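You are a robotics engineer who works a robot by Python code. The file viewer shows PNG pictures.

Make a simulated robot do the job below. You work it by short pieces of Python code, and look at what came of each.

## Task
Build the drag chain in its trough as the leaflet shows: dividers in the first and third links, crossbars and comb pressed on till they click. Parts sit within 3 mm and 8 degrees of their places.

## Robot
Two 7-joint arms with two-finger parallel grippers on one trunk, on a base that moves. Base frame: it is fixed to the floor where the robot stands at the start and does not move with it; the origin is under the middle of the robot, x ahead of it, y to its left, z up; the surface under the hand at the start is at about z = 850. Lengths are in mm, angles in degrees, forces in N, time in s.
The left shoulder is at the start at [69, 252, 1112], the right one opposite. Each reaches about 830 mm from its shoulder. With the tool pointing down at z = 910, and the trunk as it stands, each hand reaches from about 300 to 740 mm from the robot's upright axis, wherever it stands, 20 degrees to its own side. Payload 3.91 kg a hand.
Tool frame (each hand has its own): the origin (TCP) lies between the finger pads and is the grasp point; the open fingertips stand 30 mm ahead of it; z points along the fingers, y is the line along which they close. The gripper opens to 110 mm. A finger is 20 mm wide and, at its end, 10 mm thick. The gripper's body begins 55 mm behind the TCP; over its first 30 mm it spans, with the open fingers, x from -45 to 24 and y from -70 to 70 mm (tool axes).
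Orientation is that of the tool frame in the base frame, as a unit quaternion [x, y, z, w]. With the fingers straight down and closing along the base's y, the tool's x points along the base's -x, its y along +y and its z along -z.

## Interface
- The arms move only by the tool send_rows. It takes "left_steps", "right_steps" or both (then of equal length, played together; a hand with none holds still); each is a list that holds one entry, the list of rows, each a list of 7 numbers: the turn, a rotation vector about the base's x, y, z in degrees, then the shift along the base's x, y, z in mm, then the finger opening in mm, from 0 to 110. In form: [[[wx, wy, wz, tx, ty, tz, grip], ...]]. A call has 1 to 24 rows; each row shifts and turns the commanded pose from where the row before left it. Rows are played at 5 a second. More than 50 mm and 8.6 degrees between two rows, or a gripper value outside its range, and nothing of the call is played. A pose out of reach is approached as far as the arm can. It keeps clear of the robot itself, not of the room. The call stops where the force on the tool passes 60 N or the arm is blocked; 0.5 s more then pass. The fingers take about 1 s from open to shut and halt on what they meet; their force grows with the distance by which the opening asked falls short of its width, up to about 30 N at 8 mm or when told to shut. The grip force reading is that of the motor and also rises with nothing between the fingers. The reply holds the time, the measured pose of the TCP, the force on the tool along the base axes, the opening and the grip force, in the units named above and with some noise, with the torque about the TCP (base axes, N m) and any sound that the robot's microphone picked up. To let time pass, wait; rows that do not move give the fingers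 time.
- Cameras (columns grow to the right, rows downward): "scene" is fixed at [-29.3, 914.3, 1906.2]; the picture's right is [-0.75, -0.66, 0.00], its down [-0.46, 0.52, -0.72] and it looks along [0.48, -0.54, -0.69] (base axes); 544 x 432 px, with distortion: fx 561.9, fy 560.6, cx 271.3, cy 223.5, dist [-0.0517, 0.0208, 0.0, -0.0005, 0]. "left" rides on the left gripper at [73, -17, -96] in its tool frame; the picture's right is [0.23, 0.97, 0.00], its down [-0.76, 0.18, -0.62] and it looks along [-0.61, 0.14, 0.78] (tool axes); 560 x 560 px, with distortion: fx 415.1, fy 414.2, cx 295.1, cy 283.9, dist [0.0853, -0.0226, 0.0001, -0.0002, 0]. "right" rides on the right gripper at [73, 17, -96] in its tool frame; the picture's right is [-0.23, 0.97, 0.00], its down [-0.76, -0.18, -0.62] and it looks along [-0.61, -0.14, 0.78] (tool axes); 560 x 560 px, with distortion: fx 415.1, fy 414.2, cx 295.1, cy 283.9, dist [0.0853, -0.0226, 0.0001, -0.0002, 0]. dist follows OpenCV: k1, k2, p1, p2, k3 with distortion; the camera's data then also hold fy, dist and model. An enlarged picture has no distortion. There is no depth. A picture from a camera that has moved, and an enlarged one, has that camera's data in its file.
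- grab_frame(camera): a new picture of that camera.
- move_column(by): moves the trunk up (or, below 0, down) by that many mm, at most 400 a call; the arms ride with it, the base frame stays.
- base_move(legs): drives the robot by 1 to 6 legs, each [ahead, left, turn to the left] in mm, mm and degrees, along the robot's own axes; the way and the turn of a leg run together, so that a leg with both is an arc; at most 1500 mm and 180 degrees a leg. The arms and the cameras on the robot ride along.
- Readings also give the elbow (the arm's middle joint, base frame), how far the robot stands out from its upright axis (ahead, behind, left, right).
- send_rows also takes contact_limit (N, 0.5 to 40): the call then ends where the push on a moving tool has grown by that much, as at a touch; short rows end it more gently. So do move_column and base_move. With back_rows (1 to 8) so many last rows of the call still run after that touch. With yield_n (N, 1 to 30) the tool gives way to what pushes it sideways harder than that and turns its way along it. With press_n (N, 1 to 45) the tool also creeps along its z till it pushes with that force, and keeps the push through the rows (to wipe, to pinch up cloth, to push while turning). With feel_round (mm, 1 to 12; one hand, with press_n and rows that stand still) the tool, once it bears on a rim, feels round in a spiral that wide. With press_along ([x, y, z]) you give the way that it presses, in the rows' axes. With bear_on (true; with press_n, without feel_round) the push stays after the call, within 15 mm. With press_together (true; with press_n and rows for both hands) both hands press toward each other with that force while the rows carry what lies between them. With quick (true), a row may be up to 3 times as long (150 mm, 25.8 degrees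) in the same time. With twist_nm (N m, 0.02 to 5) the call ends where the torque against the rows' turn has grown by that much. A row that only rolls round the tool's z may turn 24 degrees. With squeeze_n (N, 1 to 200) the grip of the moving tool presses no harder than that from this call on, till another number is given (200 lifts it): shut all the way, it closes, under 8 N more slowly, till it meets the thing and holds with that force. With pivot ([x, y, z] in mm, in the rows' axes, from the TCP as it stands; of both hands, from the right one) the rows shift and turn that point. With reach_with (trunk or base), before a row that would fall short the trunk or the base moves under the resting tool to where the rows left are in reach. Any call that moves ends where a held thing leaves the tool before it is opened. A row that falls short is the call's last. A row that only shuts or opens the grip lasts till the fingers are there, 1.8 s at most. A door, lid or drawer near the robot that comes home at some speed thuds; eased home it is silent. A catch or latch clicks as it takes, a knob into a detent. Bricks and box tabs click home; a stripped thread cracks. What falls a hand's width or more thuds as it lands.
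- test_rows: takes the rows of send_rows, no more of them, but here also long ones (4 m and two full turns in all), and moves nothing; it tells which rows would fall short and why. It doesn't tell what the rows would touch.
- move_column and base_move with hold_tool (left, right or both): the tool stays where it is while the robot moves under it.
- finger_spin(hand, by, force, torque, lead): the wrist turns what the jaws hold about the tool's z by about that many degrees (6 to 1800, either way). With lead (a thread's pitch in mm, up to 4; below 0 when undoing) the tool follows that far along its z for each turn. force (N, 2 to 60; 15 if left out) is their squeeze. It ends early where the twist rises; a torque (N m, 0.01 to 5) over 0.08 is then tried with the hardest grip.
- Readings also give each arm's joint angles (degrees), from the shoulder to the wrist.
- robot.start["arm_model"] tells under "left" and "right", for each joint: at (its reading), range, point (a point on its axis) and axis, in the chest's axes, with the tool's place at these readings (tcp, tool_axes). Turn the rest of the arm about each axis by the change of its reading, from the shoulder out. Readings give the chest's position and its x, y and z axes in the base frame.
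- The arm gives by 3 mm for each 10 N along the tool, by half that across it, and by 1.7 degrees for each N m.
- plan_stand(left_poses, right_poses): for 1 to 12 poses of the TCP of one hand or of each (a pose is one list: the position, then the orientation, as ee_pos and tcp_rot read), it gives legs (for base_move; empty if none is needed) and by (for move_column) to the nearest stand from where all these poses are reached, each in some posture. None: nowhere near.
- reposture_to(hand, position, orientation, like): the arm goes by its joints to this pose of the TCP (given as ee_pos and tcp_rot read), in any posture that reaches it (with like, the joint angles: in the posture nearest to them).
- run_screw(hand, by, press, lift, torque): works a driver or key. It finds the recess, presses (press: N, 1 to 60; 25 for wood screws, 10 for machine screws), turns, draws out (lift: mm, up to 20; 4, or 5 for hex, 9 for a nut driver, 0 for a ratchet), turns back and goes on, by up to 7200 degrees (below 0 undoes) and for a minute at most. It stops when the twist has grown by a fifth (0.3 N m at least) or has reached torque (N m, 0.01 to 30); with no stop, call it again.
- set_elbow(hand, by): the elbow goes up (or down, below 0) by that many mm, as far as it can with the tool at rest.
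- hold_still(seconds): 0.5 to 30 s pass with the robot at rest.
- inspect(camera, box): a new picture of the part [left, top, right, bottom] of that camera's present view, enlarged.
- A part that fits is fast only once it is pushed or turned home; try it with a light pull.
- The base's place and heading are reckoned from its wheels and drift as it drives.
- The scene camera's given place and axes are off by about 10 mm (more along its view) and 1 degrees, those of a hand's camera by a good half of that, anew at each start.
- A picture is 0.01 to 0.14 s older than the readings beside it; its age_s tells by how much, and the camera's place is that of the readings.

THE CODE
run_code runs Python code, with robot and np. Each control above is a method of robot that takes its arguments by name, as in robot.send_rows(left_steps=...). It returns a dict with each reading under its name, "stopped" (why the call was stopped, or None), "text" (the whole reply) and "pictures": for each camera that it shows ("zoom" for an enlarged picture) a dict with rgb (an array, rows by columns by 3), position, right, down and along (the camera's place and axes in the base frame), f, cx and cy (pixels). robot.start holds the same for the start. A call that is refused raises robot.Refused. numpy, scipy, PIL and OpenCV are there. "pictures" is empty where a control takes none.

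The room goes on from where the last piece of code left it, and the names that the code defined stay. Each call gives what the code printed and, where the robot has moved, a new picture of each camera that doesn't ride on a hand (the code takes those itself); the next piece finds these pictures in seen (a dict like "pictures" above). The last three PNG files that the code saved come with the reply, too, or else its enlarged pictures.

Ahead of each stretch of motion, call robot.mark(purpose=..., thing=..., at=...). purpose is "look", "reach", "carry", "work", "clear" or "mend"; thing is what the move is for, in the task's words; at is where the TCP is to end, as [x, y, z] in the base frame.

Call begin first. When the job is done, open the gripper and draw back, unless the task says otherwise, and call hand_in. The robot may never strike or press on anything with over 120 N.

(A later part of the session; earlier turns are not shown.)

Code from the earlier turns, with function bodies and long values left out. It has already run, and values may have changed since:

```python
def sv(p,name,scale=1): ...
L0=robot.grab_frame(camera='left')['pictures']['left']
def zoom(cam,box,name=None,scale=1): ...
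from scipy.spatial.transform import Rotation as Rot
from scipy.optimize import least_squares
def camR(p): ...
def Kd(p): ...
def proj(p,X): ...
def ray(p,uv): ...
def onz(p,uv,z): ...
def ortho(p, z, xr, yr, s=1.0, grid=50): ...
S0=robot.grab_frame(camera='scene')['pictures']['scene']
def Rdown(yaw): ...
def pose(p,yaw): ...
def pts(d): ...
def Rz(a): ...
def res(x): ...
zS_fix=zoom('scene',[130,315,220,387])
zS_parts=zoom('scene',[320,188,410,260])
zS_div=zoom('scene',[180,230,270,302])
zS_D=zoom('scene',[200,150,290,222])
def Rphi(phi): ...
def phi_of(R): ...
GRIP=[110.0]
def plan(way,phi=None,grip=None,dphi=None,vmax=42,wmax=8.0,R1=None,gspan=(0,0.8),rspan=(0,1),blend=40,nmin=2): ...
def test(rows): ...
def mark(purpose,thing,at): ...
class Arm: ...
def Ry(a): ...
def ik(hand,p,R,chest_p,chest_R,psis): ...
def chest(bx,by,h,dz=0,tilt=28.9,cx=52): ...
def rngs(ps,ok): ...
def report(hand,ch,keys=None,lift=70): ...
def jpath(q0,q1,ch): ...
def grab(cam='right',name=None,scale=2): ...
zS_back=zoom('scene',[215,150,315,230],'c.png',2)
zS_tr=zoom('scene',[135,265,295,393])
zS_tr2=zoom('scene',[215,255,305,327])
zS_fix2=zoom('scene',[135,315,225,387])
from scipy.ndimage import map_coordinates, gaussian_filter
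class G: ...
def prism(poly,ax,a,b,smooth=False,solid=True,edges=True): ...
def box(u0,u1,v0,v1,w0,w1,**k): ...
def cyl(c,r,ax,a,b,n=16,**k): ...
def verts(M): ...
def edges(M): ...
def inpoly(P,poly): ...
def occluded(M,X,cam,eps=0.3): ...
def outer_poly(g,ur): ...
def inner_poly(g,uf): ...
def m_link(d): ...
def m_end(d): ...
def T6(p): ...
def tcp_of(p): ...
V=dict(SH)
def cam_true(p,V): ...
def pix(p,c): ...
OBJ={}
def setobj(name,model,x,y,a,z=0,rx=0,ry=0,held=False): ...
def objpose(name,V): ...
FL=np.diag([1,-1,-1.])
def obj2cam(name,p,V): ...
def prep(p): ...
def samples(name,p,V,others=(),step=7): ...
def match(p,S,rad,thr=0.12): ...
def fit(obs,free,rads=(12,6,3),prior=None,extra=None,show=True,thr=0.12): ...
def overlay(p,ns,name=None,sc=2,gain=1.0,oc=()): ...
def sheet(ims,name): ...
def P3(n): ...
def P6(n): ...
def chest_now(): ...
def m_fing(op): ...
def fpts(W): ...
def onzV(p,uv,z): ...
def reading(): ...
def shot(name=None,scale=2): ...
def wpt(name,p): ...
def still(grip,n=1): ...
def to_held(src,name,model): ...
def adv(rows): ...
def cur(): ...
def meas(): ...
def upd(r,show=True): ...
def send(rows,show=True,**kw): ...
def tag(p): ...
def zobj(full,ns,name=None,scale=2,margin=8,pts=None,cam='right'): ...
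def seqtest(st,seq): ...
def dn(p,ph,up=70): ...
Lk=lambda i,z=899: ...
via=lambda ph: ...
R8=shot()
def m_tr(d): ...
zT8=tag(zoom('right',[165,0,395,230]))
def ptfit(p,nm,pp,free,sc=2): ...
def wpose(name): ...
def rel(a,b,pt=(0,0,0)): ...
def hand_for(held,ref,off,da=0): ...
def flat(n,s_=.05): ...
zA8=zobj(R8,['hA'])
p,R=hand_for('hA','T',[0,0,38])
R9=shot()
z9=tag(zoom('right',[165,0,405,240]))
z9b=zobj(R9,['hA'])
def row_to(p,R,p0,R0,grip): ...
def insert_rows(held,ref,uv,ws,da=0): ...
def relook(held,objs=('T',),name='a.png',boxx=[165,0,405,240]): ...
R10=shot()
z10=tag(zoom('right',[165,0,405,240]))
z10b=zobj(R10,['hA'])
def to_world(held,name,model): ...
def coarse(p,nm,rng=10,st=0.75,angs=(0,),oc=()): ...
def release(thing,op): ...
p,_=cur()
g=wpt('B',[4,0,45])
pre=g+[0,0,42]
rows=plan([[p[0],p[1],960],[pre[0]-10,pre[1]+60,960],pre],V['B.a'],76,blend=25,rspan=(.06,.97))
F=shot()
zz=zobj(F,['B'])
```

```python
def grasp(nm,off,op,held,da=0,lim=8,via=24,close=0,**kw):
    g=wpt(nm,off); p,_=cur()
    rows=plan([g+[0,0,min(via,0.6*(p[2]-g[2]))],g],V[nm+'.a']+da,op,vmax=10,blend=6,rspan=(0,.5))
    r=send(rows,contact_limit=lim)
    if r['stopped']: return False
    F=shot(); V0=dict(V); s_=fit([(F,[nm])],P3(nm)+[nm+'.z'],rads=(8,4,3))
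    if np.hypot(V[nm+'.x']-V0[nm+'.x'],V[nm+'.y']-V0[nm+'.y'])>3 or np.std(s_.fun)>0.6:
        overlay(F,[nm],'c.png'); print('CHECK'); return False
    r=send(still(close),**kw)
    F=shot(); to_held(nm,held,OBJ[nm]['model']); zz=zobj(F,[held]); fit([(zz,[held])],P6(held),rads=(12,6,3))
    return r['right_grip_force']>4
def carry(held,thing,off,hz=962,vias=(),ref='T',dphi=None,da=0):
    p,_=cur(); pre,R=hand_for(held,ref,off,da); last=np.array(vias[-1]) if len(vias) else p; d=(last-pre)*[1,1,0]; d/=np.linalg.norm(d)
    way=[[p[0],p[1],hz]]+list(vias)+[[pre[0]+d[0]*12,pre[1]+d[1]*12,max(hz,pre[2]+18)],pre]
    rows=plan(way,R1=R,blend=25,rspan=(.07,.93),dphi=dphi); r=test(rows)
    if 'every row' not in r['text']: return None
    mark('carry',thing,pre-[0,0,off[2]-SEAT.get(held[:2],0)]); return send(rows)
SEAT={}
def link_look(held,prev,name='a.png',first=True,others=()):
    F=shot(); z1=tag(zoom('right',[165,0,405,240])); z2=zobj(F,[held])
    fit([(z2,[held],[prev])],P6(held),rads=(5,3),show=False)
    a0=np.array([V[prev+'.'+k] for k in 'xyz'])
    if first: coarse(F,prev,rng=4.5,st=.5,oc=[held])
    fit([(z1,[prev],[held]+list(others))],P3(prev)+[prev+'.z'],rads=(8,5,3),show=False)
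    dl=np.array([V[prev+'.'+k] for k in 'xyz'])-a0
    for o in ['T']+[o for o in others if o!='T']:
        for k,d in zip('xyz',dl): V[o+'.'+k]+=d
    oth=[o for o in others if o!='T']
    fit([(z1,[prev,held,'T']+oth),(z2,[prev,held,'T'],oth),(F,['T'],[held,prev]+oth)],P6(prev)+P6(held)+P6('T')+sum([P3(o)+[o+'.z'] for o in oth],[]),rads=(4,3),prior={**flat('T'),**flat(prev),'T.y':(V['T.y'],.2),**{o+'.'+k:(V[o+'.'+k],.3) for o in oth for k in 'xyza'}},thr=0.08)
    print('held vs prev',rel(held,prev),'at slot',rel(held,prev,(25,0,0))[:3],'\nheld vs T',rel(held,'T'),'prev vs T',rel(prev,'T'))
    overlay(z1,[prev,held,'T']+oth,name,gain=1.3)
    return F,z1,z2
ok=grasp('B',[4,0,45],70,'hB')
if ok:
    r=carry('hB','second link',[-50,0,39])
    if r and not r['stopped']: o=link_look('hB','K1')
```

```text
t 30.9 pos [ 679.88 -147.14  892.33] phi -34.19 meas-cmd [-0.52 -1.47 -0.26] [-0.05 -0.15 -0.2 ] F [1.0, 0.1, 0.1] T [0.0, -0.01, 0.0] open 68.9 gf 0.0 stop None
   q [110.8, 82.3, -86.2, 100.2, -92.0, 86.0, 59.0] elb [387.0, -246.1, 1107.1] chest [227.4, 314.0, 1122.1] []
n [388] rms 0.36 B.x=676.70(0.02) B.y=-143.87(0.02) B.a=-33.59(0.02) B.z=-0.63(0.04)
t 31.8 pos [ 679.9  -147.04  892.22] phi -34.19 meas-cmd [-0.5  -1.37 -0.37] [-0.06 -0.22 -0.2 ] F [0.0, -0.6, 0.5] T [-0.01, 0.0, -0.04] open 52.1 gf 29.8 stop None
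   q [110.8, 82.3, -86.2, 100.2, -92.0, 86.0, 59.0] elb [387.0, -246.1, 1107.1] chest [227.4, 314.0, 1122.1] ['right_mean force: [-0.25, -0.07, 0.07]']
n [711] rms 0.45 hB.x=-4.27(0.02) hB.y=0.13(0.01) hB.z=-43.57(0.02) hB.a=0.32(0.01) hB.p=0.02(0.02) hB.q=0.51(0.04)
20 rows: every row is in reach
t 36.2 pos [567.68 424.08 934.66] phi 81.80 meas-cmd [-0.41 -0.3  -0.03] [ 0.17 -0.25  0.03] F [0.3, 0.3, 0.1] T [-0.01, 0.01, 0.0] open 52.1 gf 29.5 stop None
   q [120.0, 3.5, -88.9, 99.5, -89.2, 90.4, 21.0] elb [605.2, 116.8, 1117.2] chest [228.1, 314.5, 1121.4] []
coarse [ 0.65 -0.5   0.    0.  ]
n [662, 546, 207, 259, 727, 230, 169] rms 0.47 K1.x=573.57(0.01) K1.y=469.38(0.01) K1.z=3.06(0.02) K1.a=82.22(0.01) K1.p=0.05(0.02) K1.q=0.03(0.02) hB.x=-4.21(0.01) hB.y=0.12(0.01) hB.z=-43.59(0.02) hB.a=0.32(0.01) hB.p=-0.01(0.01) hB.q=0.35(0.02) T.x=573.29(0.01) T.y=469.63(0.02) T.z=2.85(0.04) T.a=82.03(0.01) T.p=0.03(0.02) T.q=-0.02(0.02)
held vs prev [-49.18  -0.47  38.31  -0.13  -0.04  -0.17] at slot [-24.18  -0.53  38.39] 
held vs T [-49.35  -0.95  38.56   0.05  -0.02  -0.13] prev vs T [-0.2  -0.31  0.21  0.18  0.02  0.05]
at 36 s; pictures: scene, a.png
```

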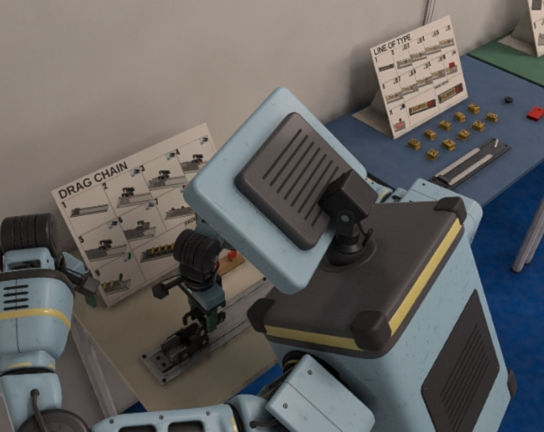

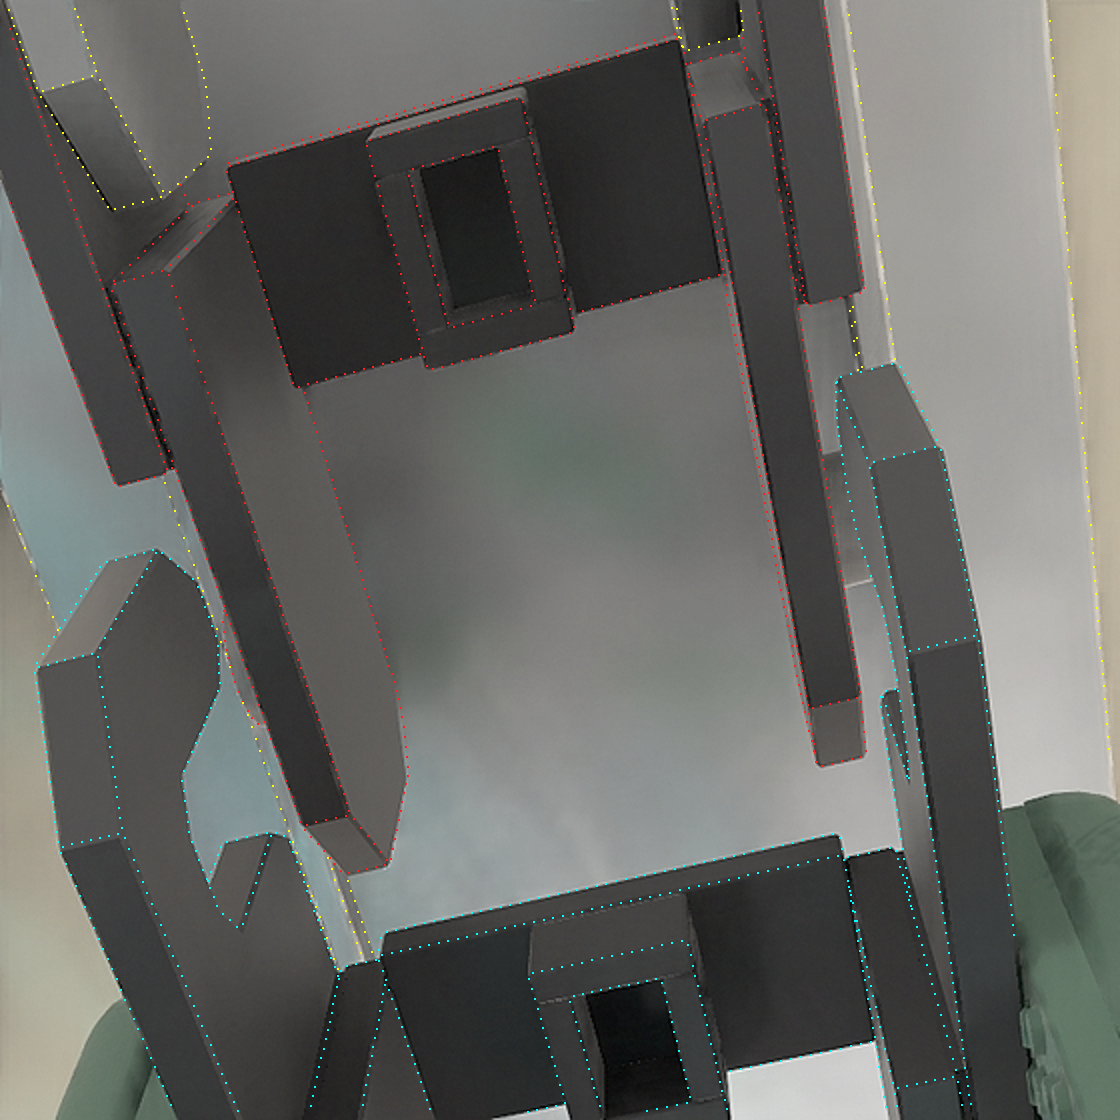

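```python
def link_insert(held,prev,k):
    p0,R0=cur(); rows=[]; pv=rel(prev,'T',(-50,0,0))
    for w,f in zip([36.8,35,30,20,10,3,0.3,-1.0],[0,0,0,.5,1,1,1,1]):
        p,R=hand_for(held,prev,[-49.7,f*np.clip(-pv[1],-.35,.35),w],-pv[3]*(.5+.5*f)); rows.append(row_to(p,R,p0,R0,GRIP[0])); p0,R0=p,R
    return send(rows,contact_limit=6)
r=link_insert('hB','K1',1)
o=link_look('hB','K1')
zoom('scene',[150,295,240,367],'b.png',2)
```

```text
t 37.6 pos [566.84 423.65 929.8 ] phi 81.84 meas-cmd [-0.39 -0.44 34.44] [-0.02  0.03  0.12] F [0.4, 0.1, 0.6] T [-0.02, 0.01, -0.02] open 52.1 gf 29.6 stop stopped in row 4 (right hand): the force on the tool changed by as much as was asked; the commanded pose now lies on the row's line, as far along as the tool got
   q [119.5, 3.3, -89.3, 99.2, -89.2, 90.3, 20.9] elb [604.6, 116.3, 1117.7] chest [228.1, 314.5, 1121.3] ["stopped in row 4 (right hand): the force on the tool changed by as much as was asked; the commanded pose now lies on the row's line, as far along as the tool got"]
coarse [ 0.65  0.   -1.    0.  ]
n [646, 540, 176, 247, 724, 223, 159] rms 0.45 K1.x=573.51(0.01) K1.y=468.49(0.01) K1.z=3.36(0.02) K1.a=81.89(0.01) K1.p=-0.01(0.02) K1.q=-0.02(0.02) hB.x=-4.21(0.01) hB.y=0.13(0.01) hB.z=-43.58(0.02) hB.a=0.32(0.01) hB.p=-0.01(0.01) hB.q=0.34(0.03) T.x=573.44(0.01) T.y=468.78(0.02) T.z=3.30(0.04) T.a=82.08(0.01) T.p=-0.03(0.02) T.q=-0.01(0.02)
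held vs prev [-49.29   0.46  33.18   0.14   0.06   0.04] at slot [-24.29   0.52  33.16] 
held vs T [-49.57   0.5   33.24  -0.05   0.09   0.04] prev vs T [-0.28 -0.11  0.06 -0.19  0.03 -0.  ]
at 38 s; pictures: scene, a.png, b.png
```

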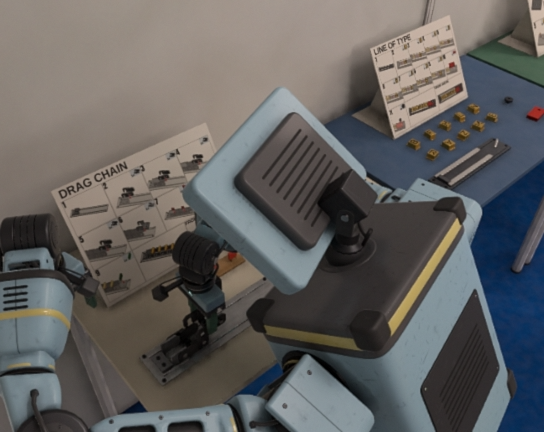

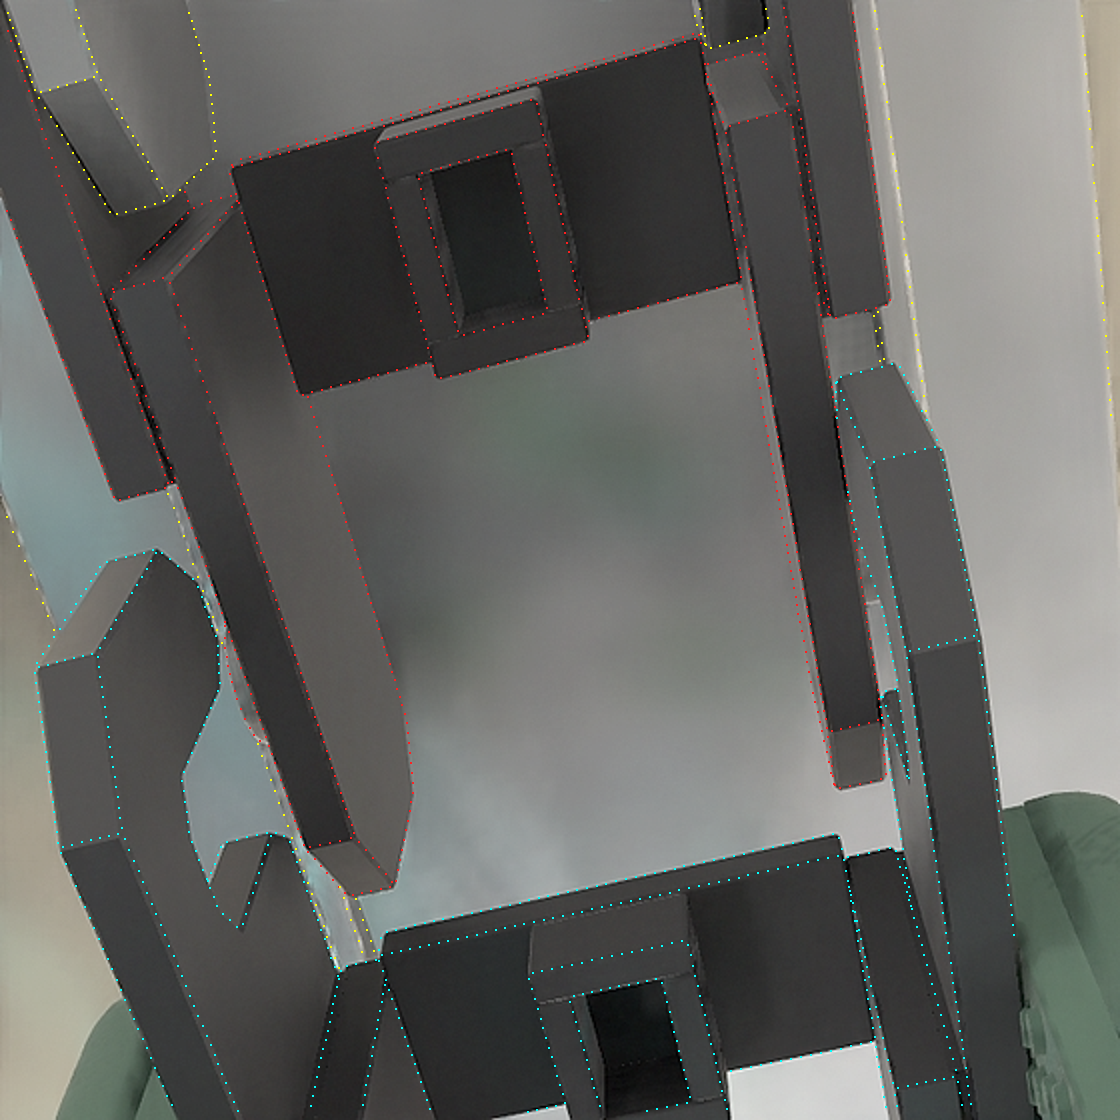

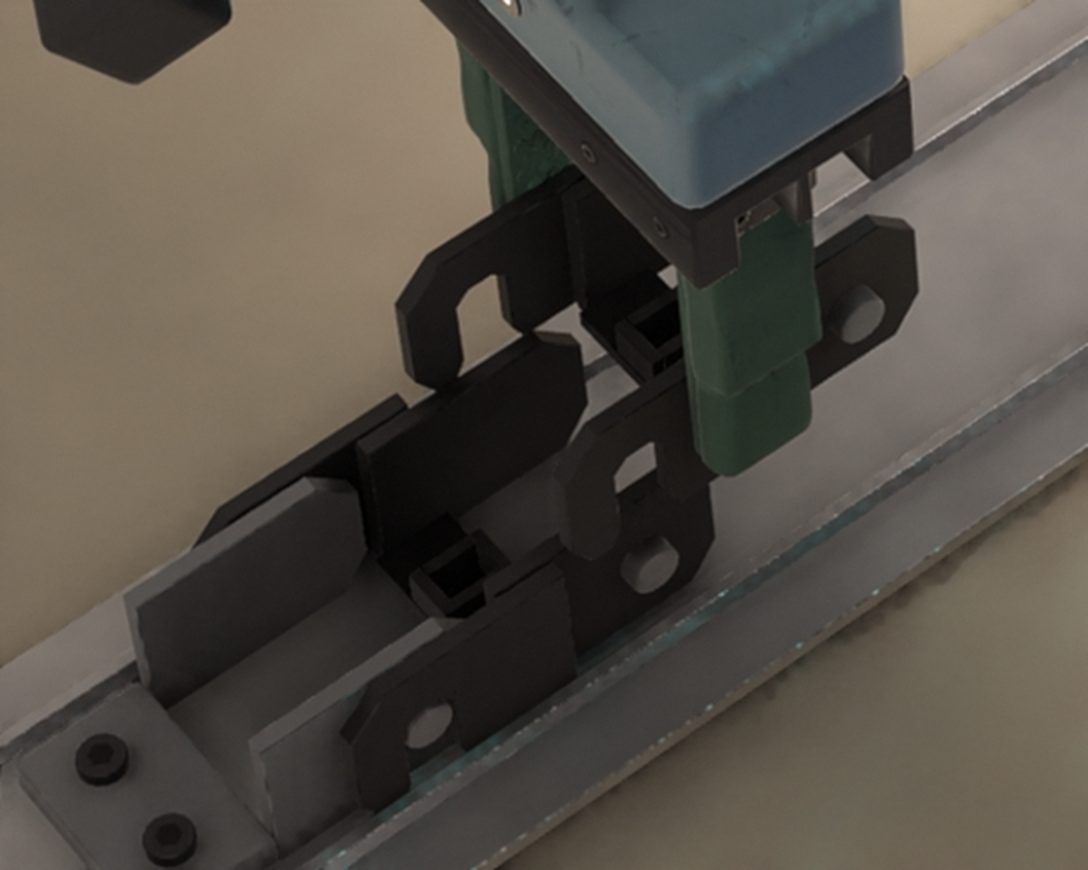

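```python
rows=insert_rows('hB','K1',(-49.7,0.1),[32,29,20,10,3,0.3,-1.0],da=0.15)
r=send(rows,contact_limit=6)
o=link_look('hB','K1')
zoom('scene',[150,295,240,367],'b.png',2)
```

```text
t 39.8 pos [567.55 422.54 896.55] phi 81.91 meas-cmd [ 0.46 -0.64  0.92] [ 0.04 -0.05  0.18] F [1.7, 2.1, 0.4] T [0.01, -0.02, 0.04] open 52.1 gf 30.0 stop None
   q [116.6, 3.6, -92.0, 99.4, -92.7, 87.8, 20.8] elb [608.5, 114.5, 1096.8] chest [228.2, 314.7, 1121.4] []
coarse [0.5 0.  1.  0. ]
n [723, 363, 95, 411, 578, 145, 153] rms 0.45 K1.x=573.24(0.01) K1.y=469.29(0.01) K1.z=2.07(0.02) K1.a=82.00(0.01) K1.p=0.02(0.01) K1.q=0.03(0.02) hB.x=-4.26(0.01) hB.y=0.10(0.01) hB.z=-43.59(0.02) hB.a=0.20(0.01) hB.p=0.03(0.02) hB.q=0.17(0.03) T.x=573.12(0.01) T.y=469.75(0.02) T.z=2.22(0.03) T.a=82.14(0.01) T.p=-0.04(0.02) T.q=0.03(0.02)
held vs prev [-50.5   -0.21   0.25  -0.07   0.    -0.22] at slot [-25.5   -0.24   0.34] 
held vs T [-50.94  -0.28   0.09  -0.21   0.06  -0.22] prev vs T [-0.44 -0.19 -0.16 -0.14  0.06 -0.  ]
at 40 s; pictures: scene, a.png, b.png
```

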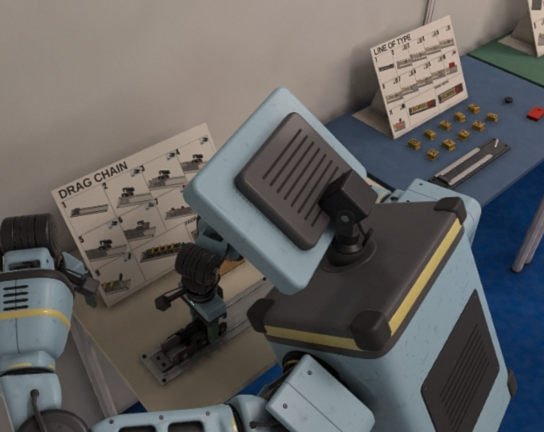

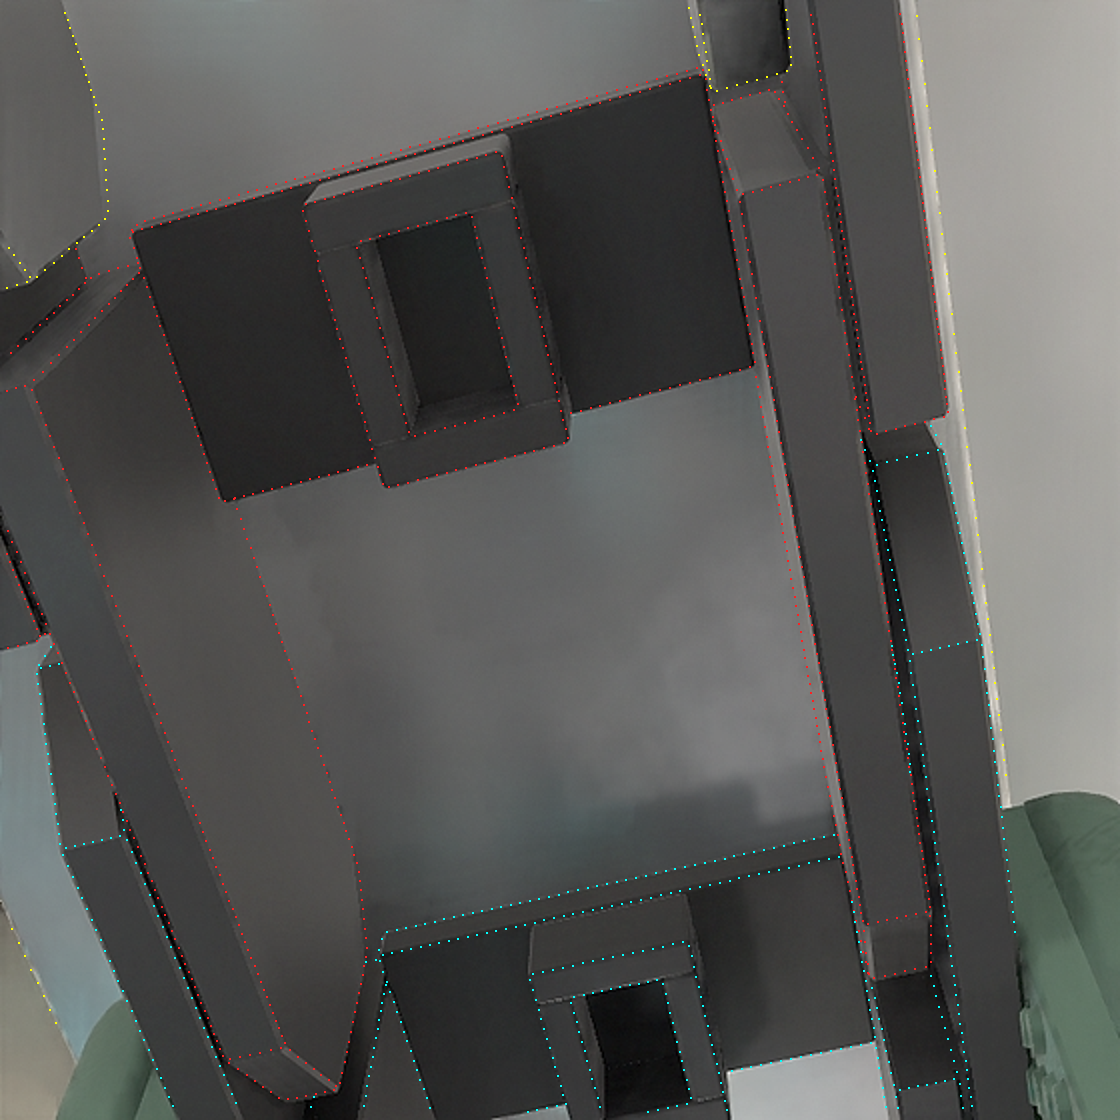

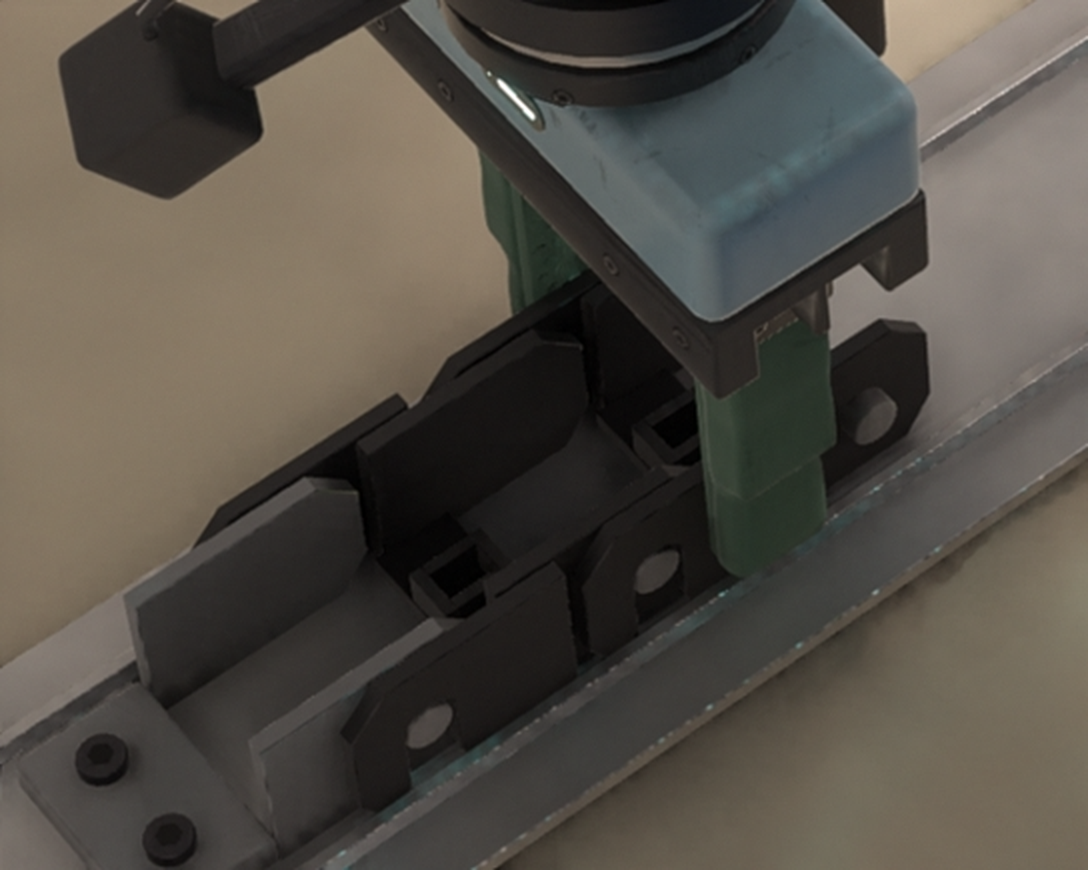

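```python
to_world('hB','K2',m_link)
V['C.x'],V['C.y']=742,38
# leaflet's right edge, from the left camera at the start and the scene camera
print('leaflet bottom right',onz(L0,[[190/1.5,430/1.5]],852),onz(S0,[[245.5,227]],852))
def tri(rays):
    A=np.zeros((3,3));b=np.zeros(3)
    for o,d in rays: M=np.eye(3)-np.outer(d,d); A+=M; b+=M@o
    return np.linalg.solve(A,b)
b_=onz(S0,[[245.5,227]],852)[0]; d=ray(S0,[[206.5,123]])[0]; n_=Rz(82.5)[:,0]; o_=np.array(S0['position']); top=o_+d*((b_-o_)@n_)/(d@n_); print('top right minus bottom right',top-b_)
def approach(nm,thing,off,up,op,da=0,hz=960,vias=(),dphi=None,rng=10,angs=(0,),name='a.png',gspan=(.12,.8)):
    p,_=cur(); g=wpt(nm,off); pre=g+[0,0,up]; last=np.array(vias[-1]) if len(vias) else p; d=(last-pre)*[1,1,0]; d/=np.linalg.norm(d)
    rows=plan([[p[0],p[1],hz]]+list(vias)+[[pre[0]+d[0]*30,pre[1]+d[1]*30,max(hz,pre[2]+10)],pre],V[nm+'.a']+da,op,blend=25,rspan=(.08,.95),dphi=dphi,gspan=gspan); r=test(rows)
    if 'every row' not in r['text']: return None
    mark('reach',thing,g); r=send(rows)
    F=shot(); coarse(F,nm,rng=rng,angs=angs); zz=zobj(F,[nm]); s_=fit([(zz,[nm])],P3(nm)+[nm+'.z'],rads=(8,4,3)); overlay(F,[nm],name,gain=1.2)
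    return F,zz,np.std(s_.fun)
release('second link',72)
o=approach('C','third link',[4,0,45],42,76)
```

```text
leaflet bottom right [[748.68 112.18 852.  ]] [[745.15 145.62 852.  ]]
top right minus bottom right [141.79 -18.67 261.1 ]
14 rows: every row is in reach
t 43.6 pos [747.48  38.58 937.53] phi 1.31 meas-cmd [1.48 0.5  0.86] [-0.02 -0.2   0.08] F [0.1, -0.4, -0.8] T [0.01, 0.0, -0.01] open 74.8 gf 0.0 stop None
   q [118.6, 56.0, -87.7, 96.4, -90.0, 92.1, 45.9] elb [515.8, -165.4, 1113.8] chest [227.6, 314.6, 1124.9] []
coarse [ 0.64 -2.5  -1.    0.  ]
n [708] rms 0.45 C.x=738.99(0.02) C.y=36.66(0.01) C.a=1.20(0.01) C.z=-0.81(0.03)
at 44 s; pictures: scene, a.png
```

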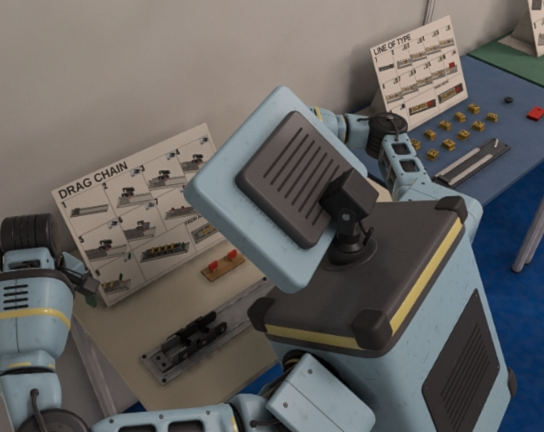

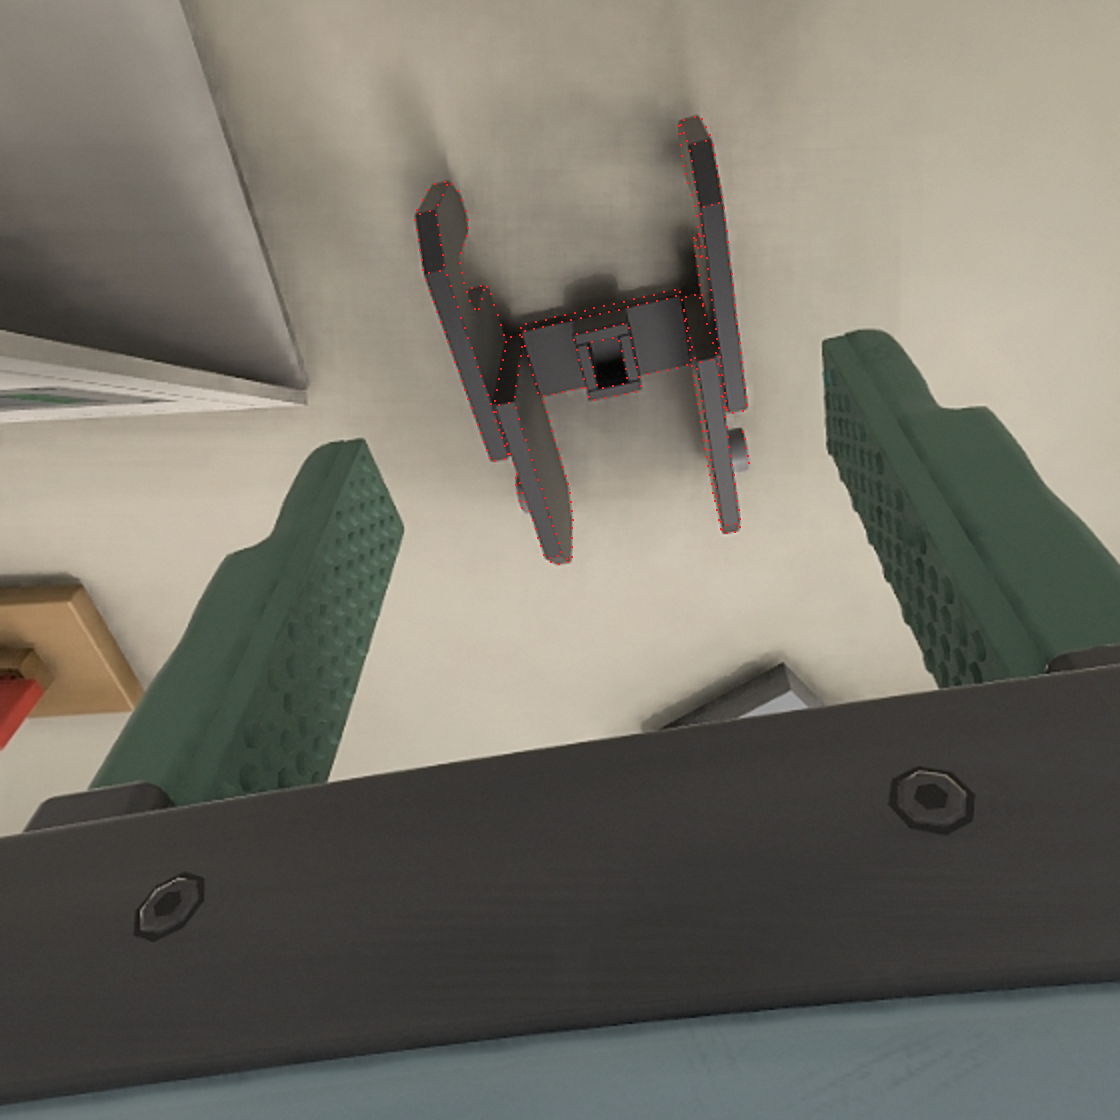

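```python
FC=o[0]; print('leaflet corner',onzV(FC,np.array([[305,402],[181,0]])/2,851))
for z_ in (zS_back,zS_parts,zS_fix2,zS_tr2,zS_tr,zS_div,zS_D,zS_fix,S0): z_['mount']='ms'
MS=[f'ms{k}' for k in range(6)]
for k in MS: V[k]=0.
# s1-frame objects as scene references
setobj('C1',m_link,744.39,34.19,1.23); setobj('E1',m_end,581.92,4.54,-151.85); setobj('A1',m_link,440.47,-86.48,178.55); setobj('T1',m_tr,578,472,82.4,z=3.3)
h_=V['H']
PP=[(zS_back,'C1',(33,26.5,h_),(357,609),2),(zS_back,'C1',(-6,26.5,0),(474,773),2),(zS_parts,'A1',(-25,-26.5,16.7),(278,311),1),(zS_fix,'T1',(89.8,39,2),None,1)]
sv(zS_fix2,'a.png',1)
def f(x):
    W={**V,**dict(zip(MS,x))}; o_=[]
    for p,n,X,uv,sc in PP[:3]:
        R,t=obj2cam(n,p,W); o_+=list(pix(p,np.array([X],float)@R.T+t)[0]-np.array(uv)/sc)
    R,t=obj2cam('T1',S0,W); o_+=list((pix(S0,np.array([[89.8,39,2],[89.8,-39,2.]])@R.T+t)-[[163.9,381],[144.2,356.8]]).ravel()*2)
    return np.r_[o_,x/[10,10,15,1,1,1]]
s_=least_squares(f,np.zeros(6)); print(s_.x,s_.fun); V.update(zip(MS,s_.x))
fit([(zS_back,['C1']),(zS_parts,['A1','E1']),(zS_fix2,['T1'])],MS+P3('T1'),rads=(8,5,3),prior={**{k:(0,s) for k,s in zip(MS,[3,3,4,.3,.3,.3])},'T1.x':(578,.5),'T1.y':(472,.5)})
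c=onzV(zS_back,[[252/2,428/2]],861.5)[0]; d=onzV(zS_back,np.array([[333,393],[366,312]])/2,883.5); d=d[1]-d[0]; setobj('D',m_link,c[0],c[1],np.degrees(np.arctan2(d[1],d[0])))
fit([(zS_back,['D'])],P3('D'),rads=(8,5,3))
overlay(zS_back,['C1','D'],'a.png')
```

```text
leaflet corner [[739.29 109.22 851.  ]
 [814.75  97.51 851.  ]]
[ 5.97 -4.22  9.55  0.68  0.79 -0.01] [-0.12 -0.18  0.08  0.16  0.01  0.06  0.33 -0.42 -0.2   0.29  0.6  -0.42  0.64  0.68  0.79 -0.01]
n [233, 309, 111, 795] rms 0.39 ms0=4.21(0.56) ms1=2.29(0.49) ms2=11.18(0.14) ms3=0.94(0.02) ms4=0.88(0.02) ms5=-0.06(0.01) T1.x=578.07(0.13) T1.y=470.53(0.10) T1.a=82.26(0.02)
n [202] rms 0.35 D.x=865.21(0.04) D.y=7.19(0.05) D.a=-62.39(0.04)
at 44 s; pictures: a.png
```

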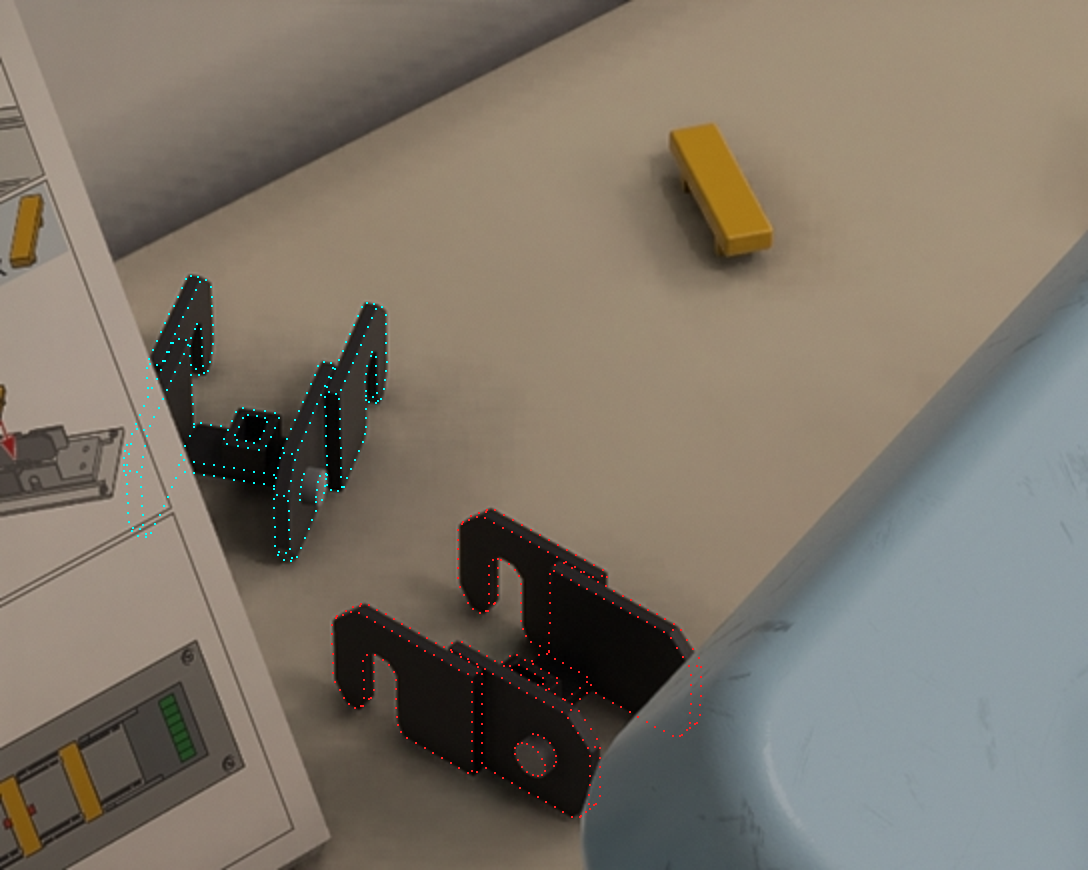

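```python
V['D.x']+=738.99-744.39; V['D.y']+=36.66-34.19
def boxpts(a,b,n=5): return np.stack(np.meshgrid(*[np.linspace(a[i],b[i],n) for i in range(3)]),-1).reshape(-1,3)
HP=np.vstack([boxpts([-45,-70,55],[24,70,115]),boxpts([48,-45,70],[105,10,140]),boxpts([-45,-50,-47],[42,50,0]),boxpts([-10,-65,0],[10,65,55])]+[np.c_[62*np.cos(np.arange(16)*np.pi/8),62*np.sin(np.arange(16)*np.pi/8),np.full(16,z_)] for z_ in (150,190,230)])
def leaf_clear(rows):
    p,R=cur(); out=[]
    for w in rows:
        for k in range(3):
            p=p+np.array(w[3:6])/3; R=Rot.from_rotvec(np.radians(w[:3])/3)*R
            X=(HP@(R.as_matrix()@FL).T+p-[739.3,109.2,850])@Rz(-8.0)
            side=-X[:,1]; front=(X[:,2]*143-X[:,0]*261)/297.6
            out.append(np.where((side>0)&(front>0),np.hypot(side,front),np.maximum(side,front)).min())
    return round(min(out),1)
_test=test
def test(rows):
    c=leaf_clear(rows); print('leaflet clearance',c); r=_test(rows)
    if c<5: r=dict(r); r['text']='too near'
    return r
ok=grasp('C',[4,0,45],70,'hC')
if ok:
    r=carry('hC','third link',[-100.5,0,37.5],vias=[[630,150,962]])
    if r and not r['stopped']: o=link_look('hC','K2',others=['K1'])
```

```text
t 45.9 pos [744.43  35.92 893.21] phi 1.34 meas-cmd [ 1.44 -0.83 -0.64] [-0.03 -0.18  0.14] F [0.5, -1.3, -0.4] T [0.04, 0.0, 0.02] open 69.1 gf 0.1 stop None
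   q [114.1, 56.6, -88.9, 97.0, -93.1, 87.5, 45.9] elb [510.5, -170.1, 1098.3] chest [227.6, 314.6, 1124.9] []
n [392] rms 0.43 C.x=739.59(0.03) C.y=37.43(0.01) C.a=1.11(0.03) C.z=-0.20(0.05)
t 47.0 pos [744.43  35.98 893.21] phi 1.35 meas-cmd [ 1.44 -0.77 -0.65] [-0.02 -0.18  0.15] F [0.2, -0.1, 0.3] T [0.03, -0.03, -0.02] open 52.2 gf 30.3 stop None
   q [114.0, 56.6, -88.9, 97.0, -93.1, 87.5, 45.9] elb [510.5, -170.1, 1098.3] chest [227.6, 314.6, 1124.9] ['right_mean force: [-0.22, -0.34, -0.06]']
n [716] rms 0.47 hC.x=-3.65(0.02) hC.y=0.23(0.01) hC.z=-44.48(0.02) hC.a=-0.07(0.01) hC.p=0.19(0.02) hC.q=0.38(0.04)
leaflet clearance 5.7
15 rows: every row is in reach
t 50.4 pos [560.14 375.47 936.21] phi 82.27 meas-cmd [0.28 1.91 2.27] [ 0.14 -0.16  0.06] F [-1.2, -0.5, -0.6] T [0.01, -0.06, 0.0] open 52.2 gf 30.5 stop None
   q [119.5, 11.5, -88.3, 109.7, -89.4, 91.2, 22.8] elb [612.7, 68.5, 1115.8] chest [228.4, 314.2, 1122.5] []
coarse [ 0.63  0.5  -1.5   0.  ]
n [662, 566, 137, 67, 257, 733, 314, 103] rms 0.44 K2.x=566.69(0.01) K2.y=417.49(0.01) K2.z=1.11(0.02) K2.a=82.10(0.01) K2.p=0.09(0.02) K2.q=0.01(0.02) hC.x=-3.51(0.01) hC.y=0.22(0.01) hC.z=-44.55(0.02) hC.a=-0.05(0.01) hC.p=0.12(0.01) hC.q=0.29(0.02) T.x=573.41(0.02) T.y=468.01(0.09) T.z=0.79(0.05) T.a=82.16(0.01) T.p=0.01(0.02) T.q=0.02(0.02) K1.x=573.51(0.03) K1.y=467.42(0.02) K1.a=82.09(0.04) K1.z=0.87(0.08)
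held vs prev [-47.7    0.82  38.58   0.06  -0.2   -0.08] at slot [-22.7    0.84  38.62] 
held vs T [-98.67   0.57  38.87  -0.    -0.12  -0.09] prev vs T [-50.96  -0.23   0.3   -0.06   0.09  -0.01]
at 50 s; pictures: scene, a.png
```

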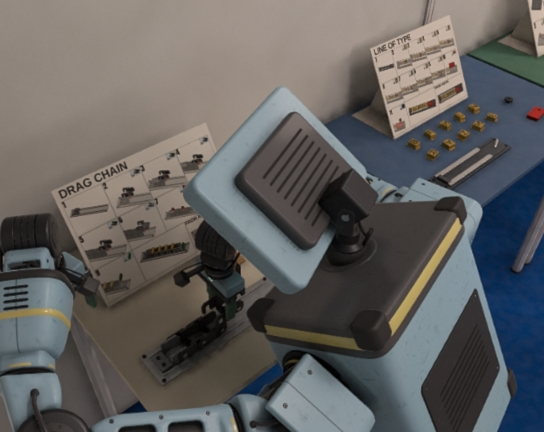

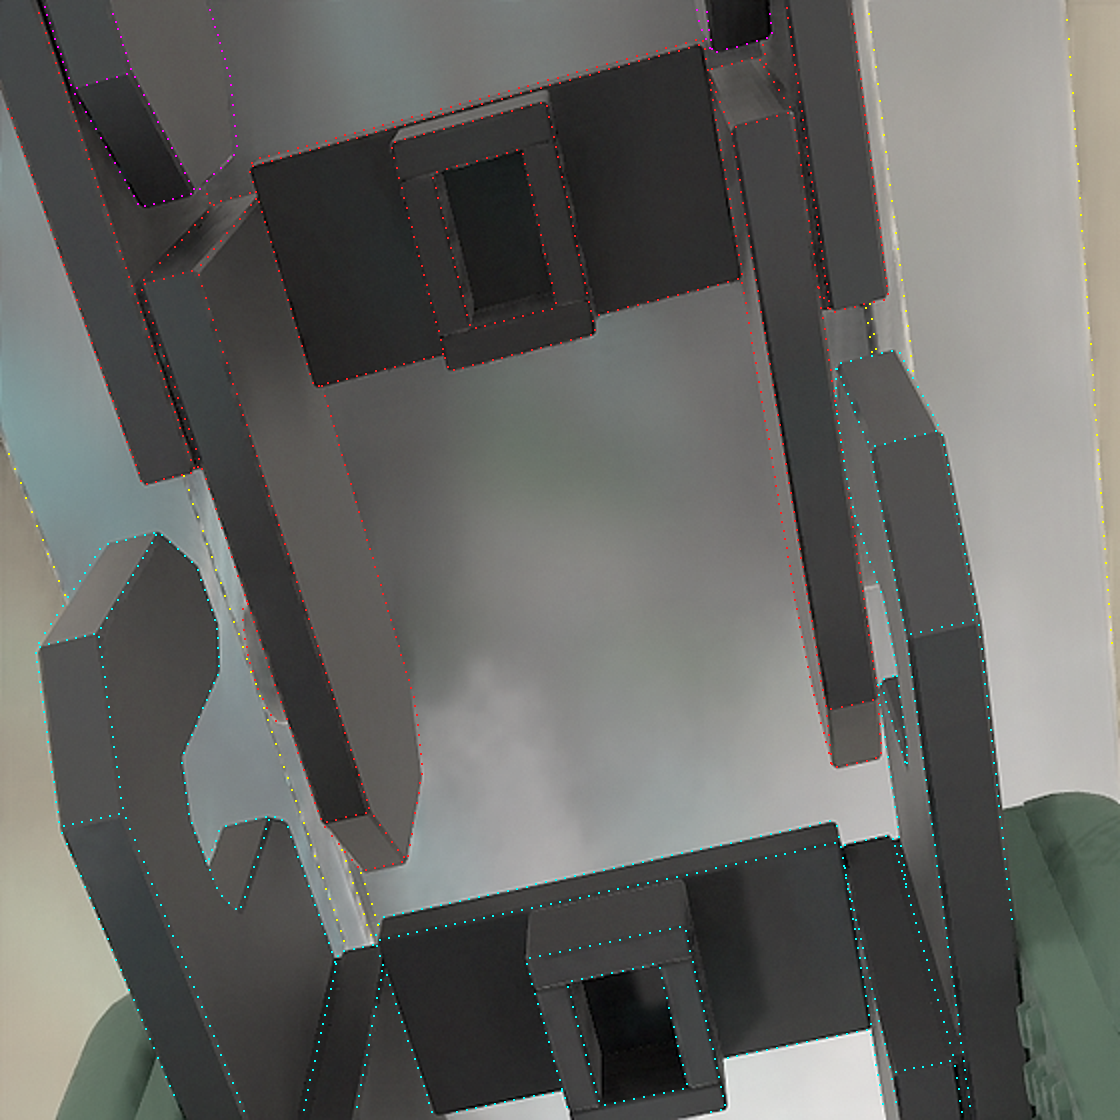

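```python
send(insert_rows('hC','K2',(-49.4,0),[36.5,35.2]))
o=link_look('hC','K2',others=['K1'])
```

```text
t 51.1 pos [559.85 373.19 931.28] phi 82.25 meas-cmd [-0.75  1.39  0.73] [ 0.2  -0.31  0.1 ] F [0.4, -0.4, -0.7] T [0.0, 0.0, -0.02] open 52.2 gf 30.3 stop None
   q [119.1, 12.0, -88.6, 110.2, -89.9, 91.0, 22.8] elb [609.9, 67.0, 1113.9] chest [228.4, 314.3, 1122.5] []
coarse [0.63 0.   0.5  0.  ]
n [666, 564, 130, 50, 239, 725, 313, 102] rms 0.46 K2.x=567.07(0.01) K2.y=418.25(0.01) K2.z=2.08(0.02) K2.a=82.06(0.01) K2.p=0.18(0.02) K2.q=0.03(0.02) hC.x=-3.50(0.01) hC.y=0.21(0.01) hC.z=-44.54(0.02) hC.a=-0.05(0.01) hC.p=0.12(0.01) hC.q=0.28(0.02) T.x=573.77(0.02) T.y=468.78(0.09) T.z=1.41(0.05) T.a=82.11(0.01) T.p=-0.00(0.02) T.q=0.02(0.02) K1.x=573.94(0.04) K1.y=468.15(0.02) K1.a=82.17(0.05) K1.z=1.95(0.12)
held vs prev [-50.21   0.28  34.22   0.04  -0.08  -0.03] at slot [-25.21   0.3   34.23] 
held vs T [-101.18   -0.08   34.88   -0.01    0.09   -0.02] prev vs T [-50.97  -0.3    0.65  -0.05   0.18   0.01]
at 51 s; pictures: scene, a.png
```

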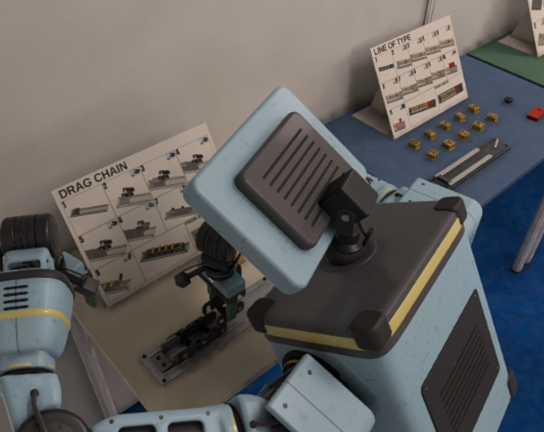

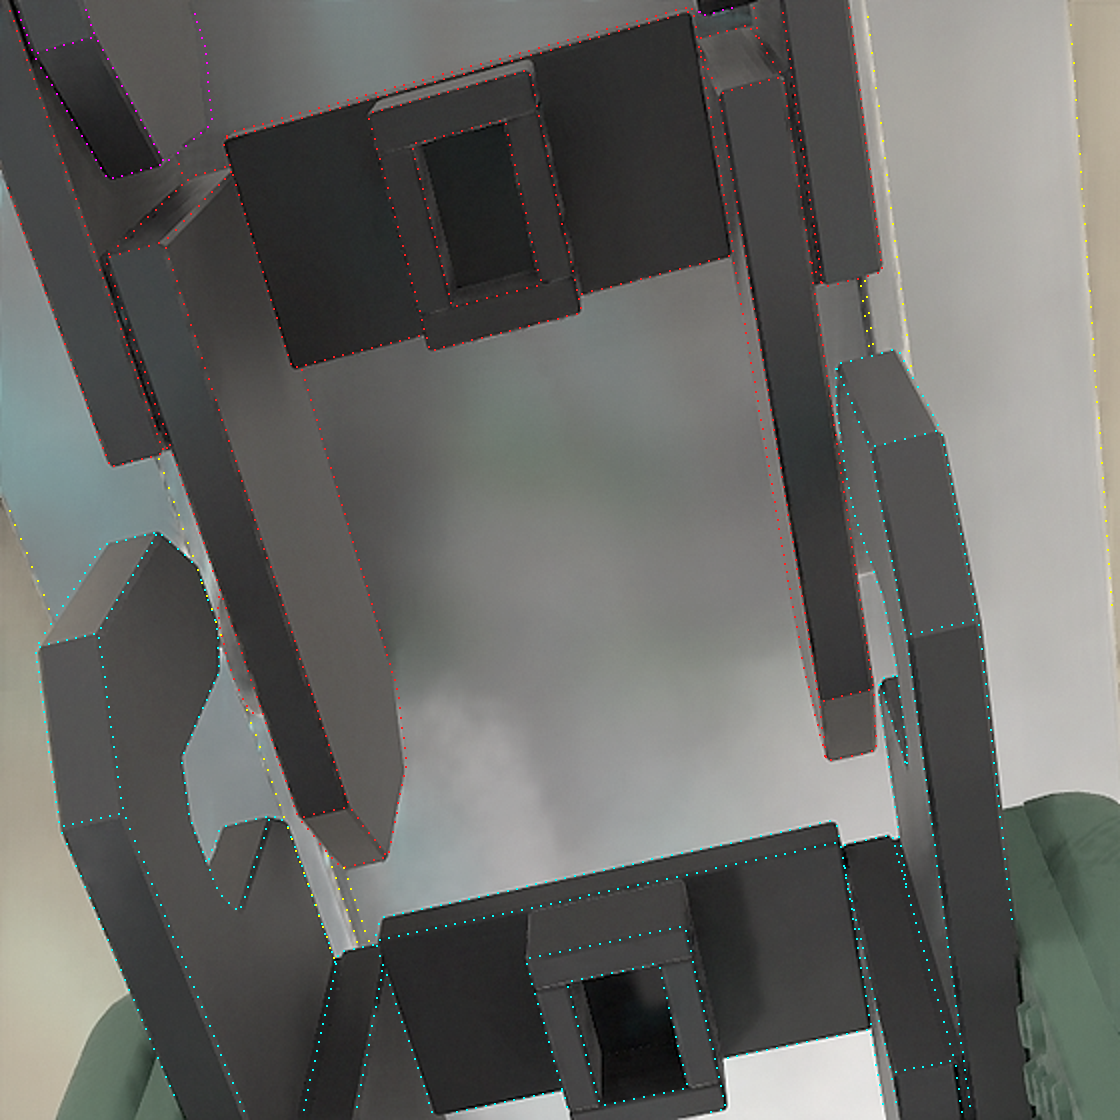

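```python
def link_insert(held,prev,k,du=0.7):
    p0,R0=cur(); rows=[]; pv=rel(prev,'T',(-50,0,0)); w0=rel(held,prev)[2]
    uend=-50+np.clip(-50*k-pv[0],-1,1)+du
    for w,f in zip([w0-.6,32.5,29,20,10,3,0.3,-1.0],[0,0,0,.2,1,1,1,1]):
        p,R=hand_for(held,prev,[-49.8+f*(uend+49.8),f*np.clip(-pv[1],-.4,.4),w],-pv[3]*(.5+.5*f)); rows.append(row_to(p,R,p0,R0,GRIP[0])); p0,R0=p,R
    return send(rows,contact_limit=6)
r=link_insert('hC','K2',2)
o=link_look('hC','K2',others=['K1'])
zoom('scene',[150,295,240,367],'b.png',2)
```

```text
t 53.5 pos [560.37 374.28 897.4 ] phi 82.24 meas-cmd [-0.48  0.61  2.07] [ 0.11 -0.44  0.08] F [1.2, 0.9, 2.5] T [-0.07, 0.03, 0.0] open 52.2 gf 29.6 stop None
   q [116.8, 11.7, -92.3, 109.7, -93.3, 87.9, 22.7] elb [610.4, 68.9, 1100.2] chest [228.5, 314.2, 1122.0] []
coarse [0.53 0.   2.   0.  ]
n [671, 388, 30, 35, 404, 577, 158, 253] rms 0.49 K2.x=567.19(0.01) K2.y=420.19(0.01) K2.z=1.74(0.02) K2.a=82.08(0.01) K2.p=0.07(0.02) K2.q=0.07(0.02) hC.x=-3.56(0.01) hC.y=0.18(0.01) hC.z=-44.56(0.02) hC.a=-0.16(0.01) hC.p=0.13(0.02) hC.q=0.11(0.03) T.x=573.77(0.03) T.y=470.72(0.10) T.z=0.91(0.06) T.a=82.15(0.01) T.p=0.02(0.02) T.q=0.01(0.02) K1.x=574.00(0.08) K1.y=470.34(0.09) K1.a=82.13(0.12) K1.z=1.46(0.10)
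held vs prev [-50.31   0.09  -0.72  -0.07   0.12  -0.21] at slot [-25.31   0.06  -0.63] 
held vs T [-101.27   -0.22    0.16   -0.15    0.17   -0.15] prev vs T [-50.96  -0.38   0.82  -0.08   0.05   0.06]
at 53 s; pictures: scene, a.png, b.png
```

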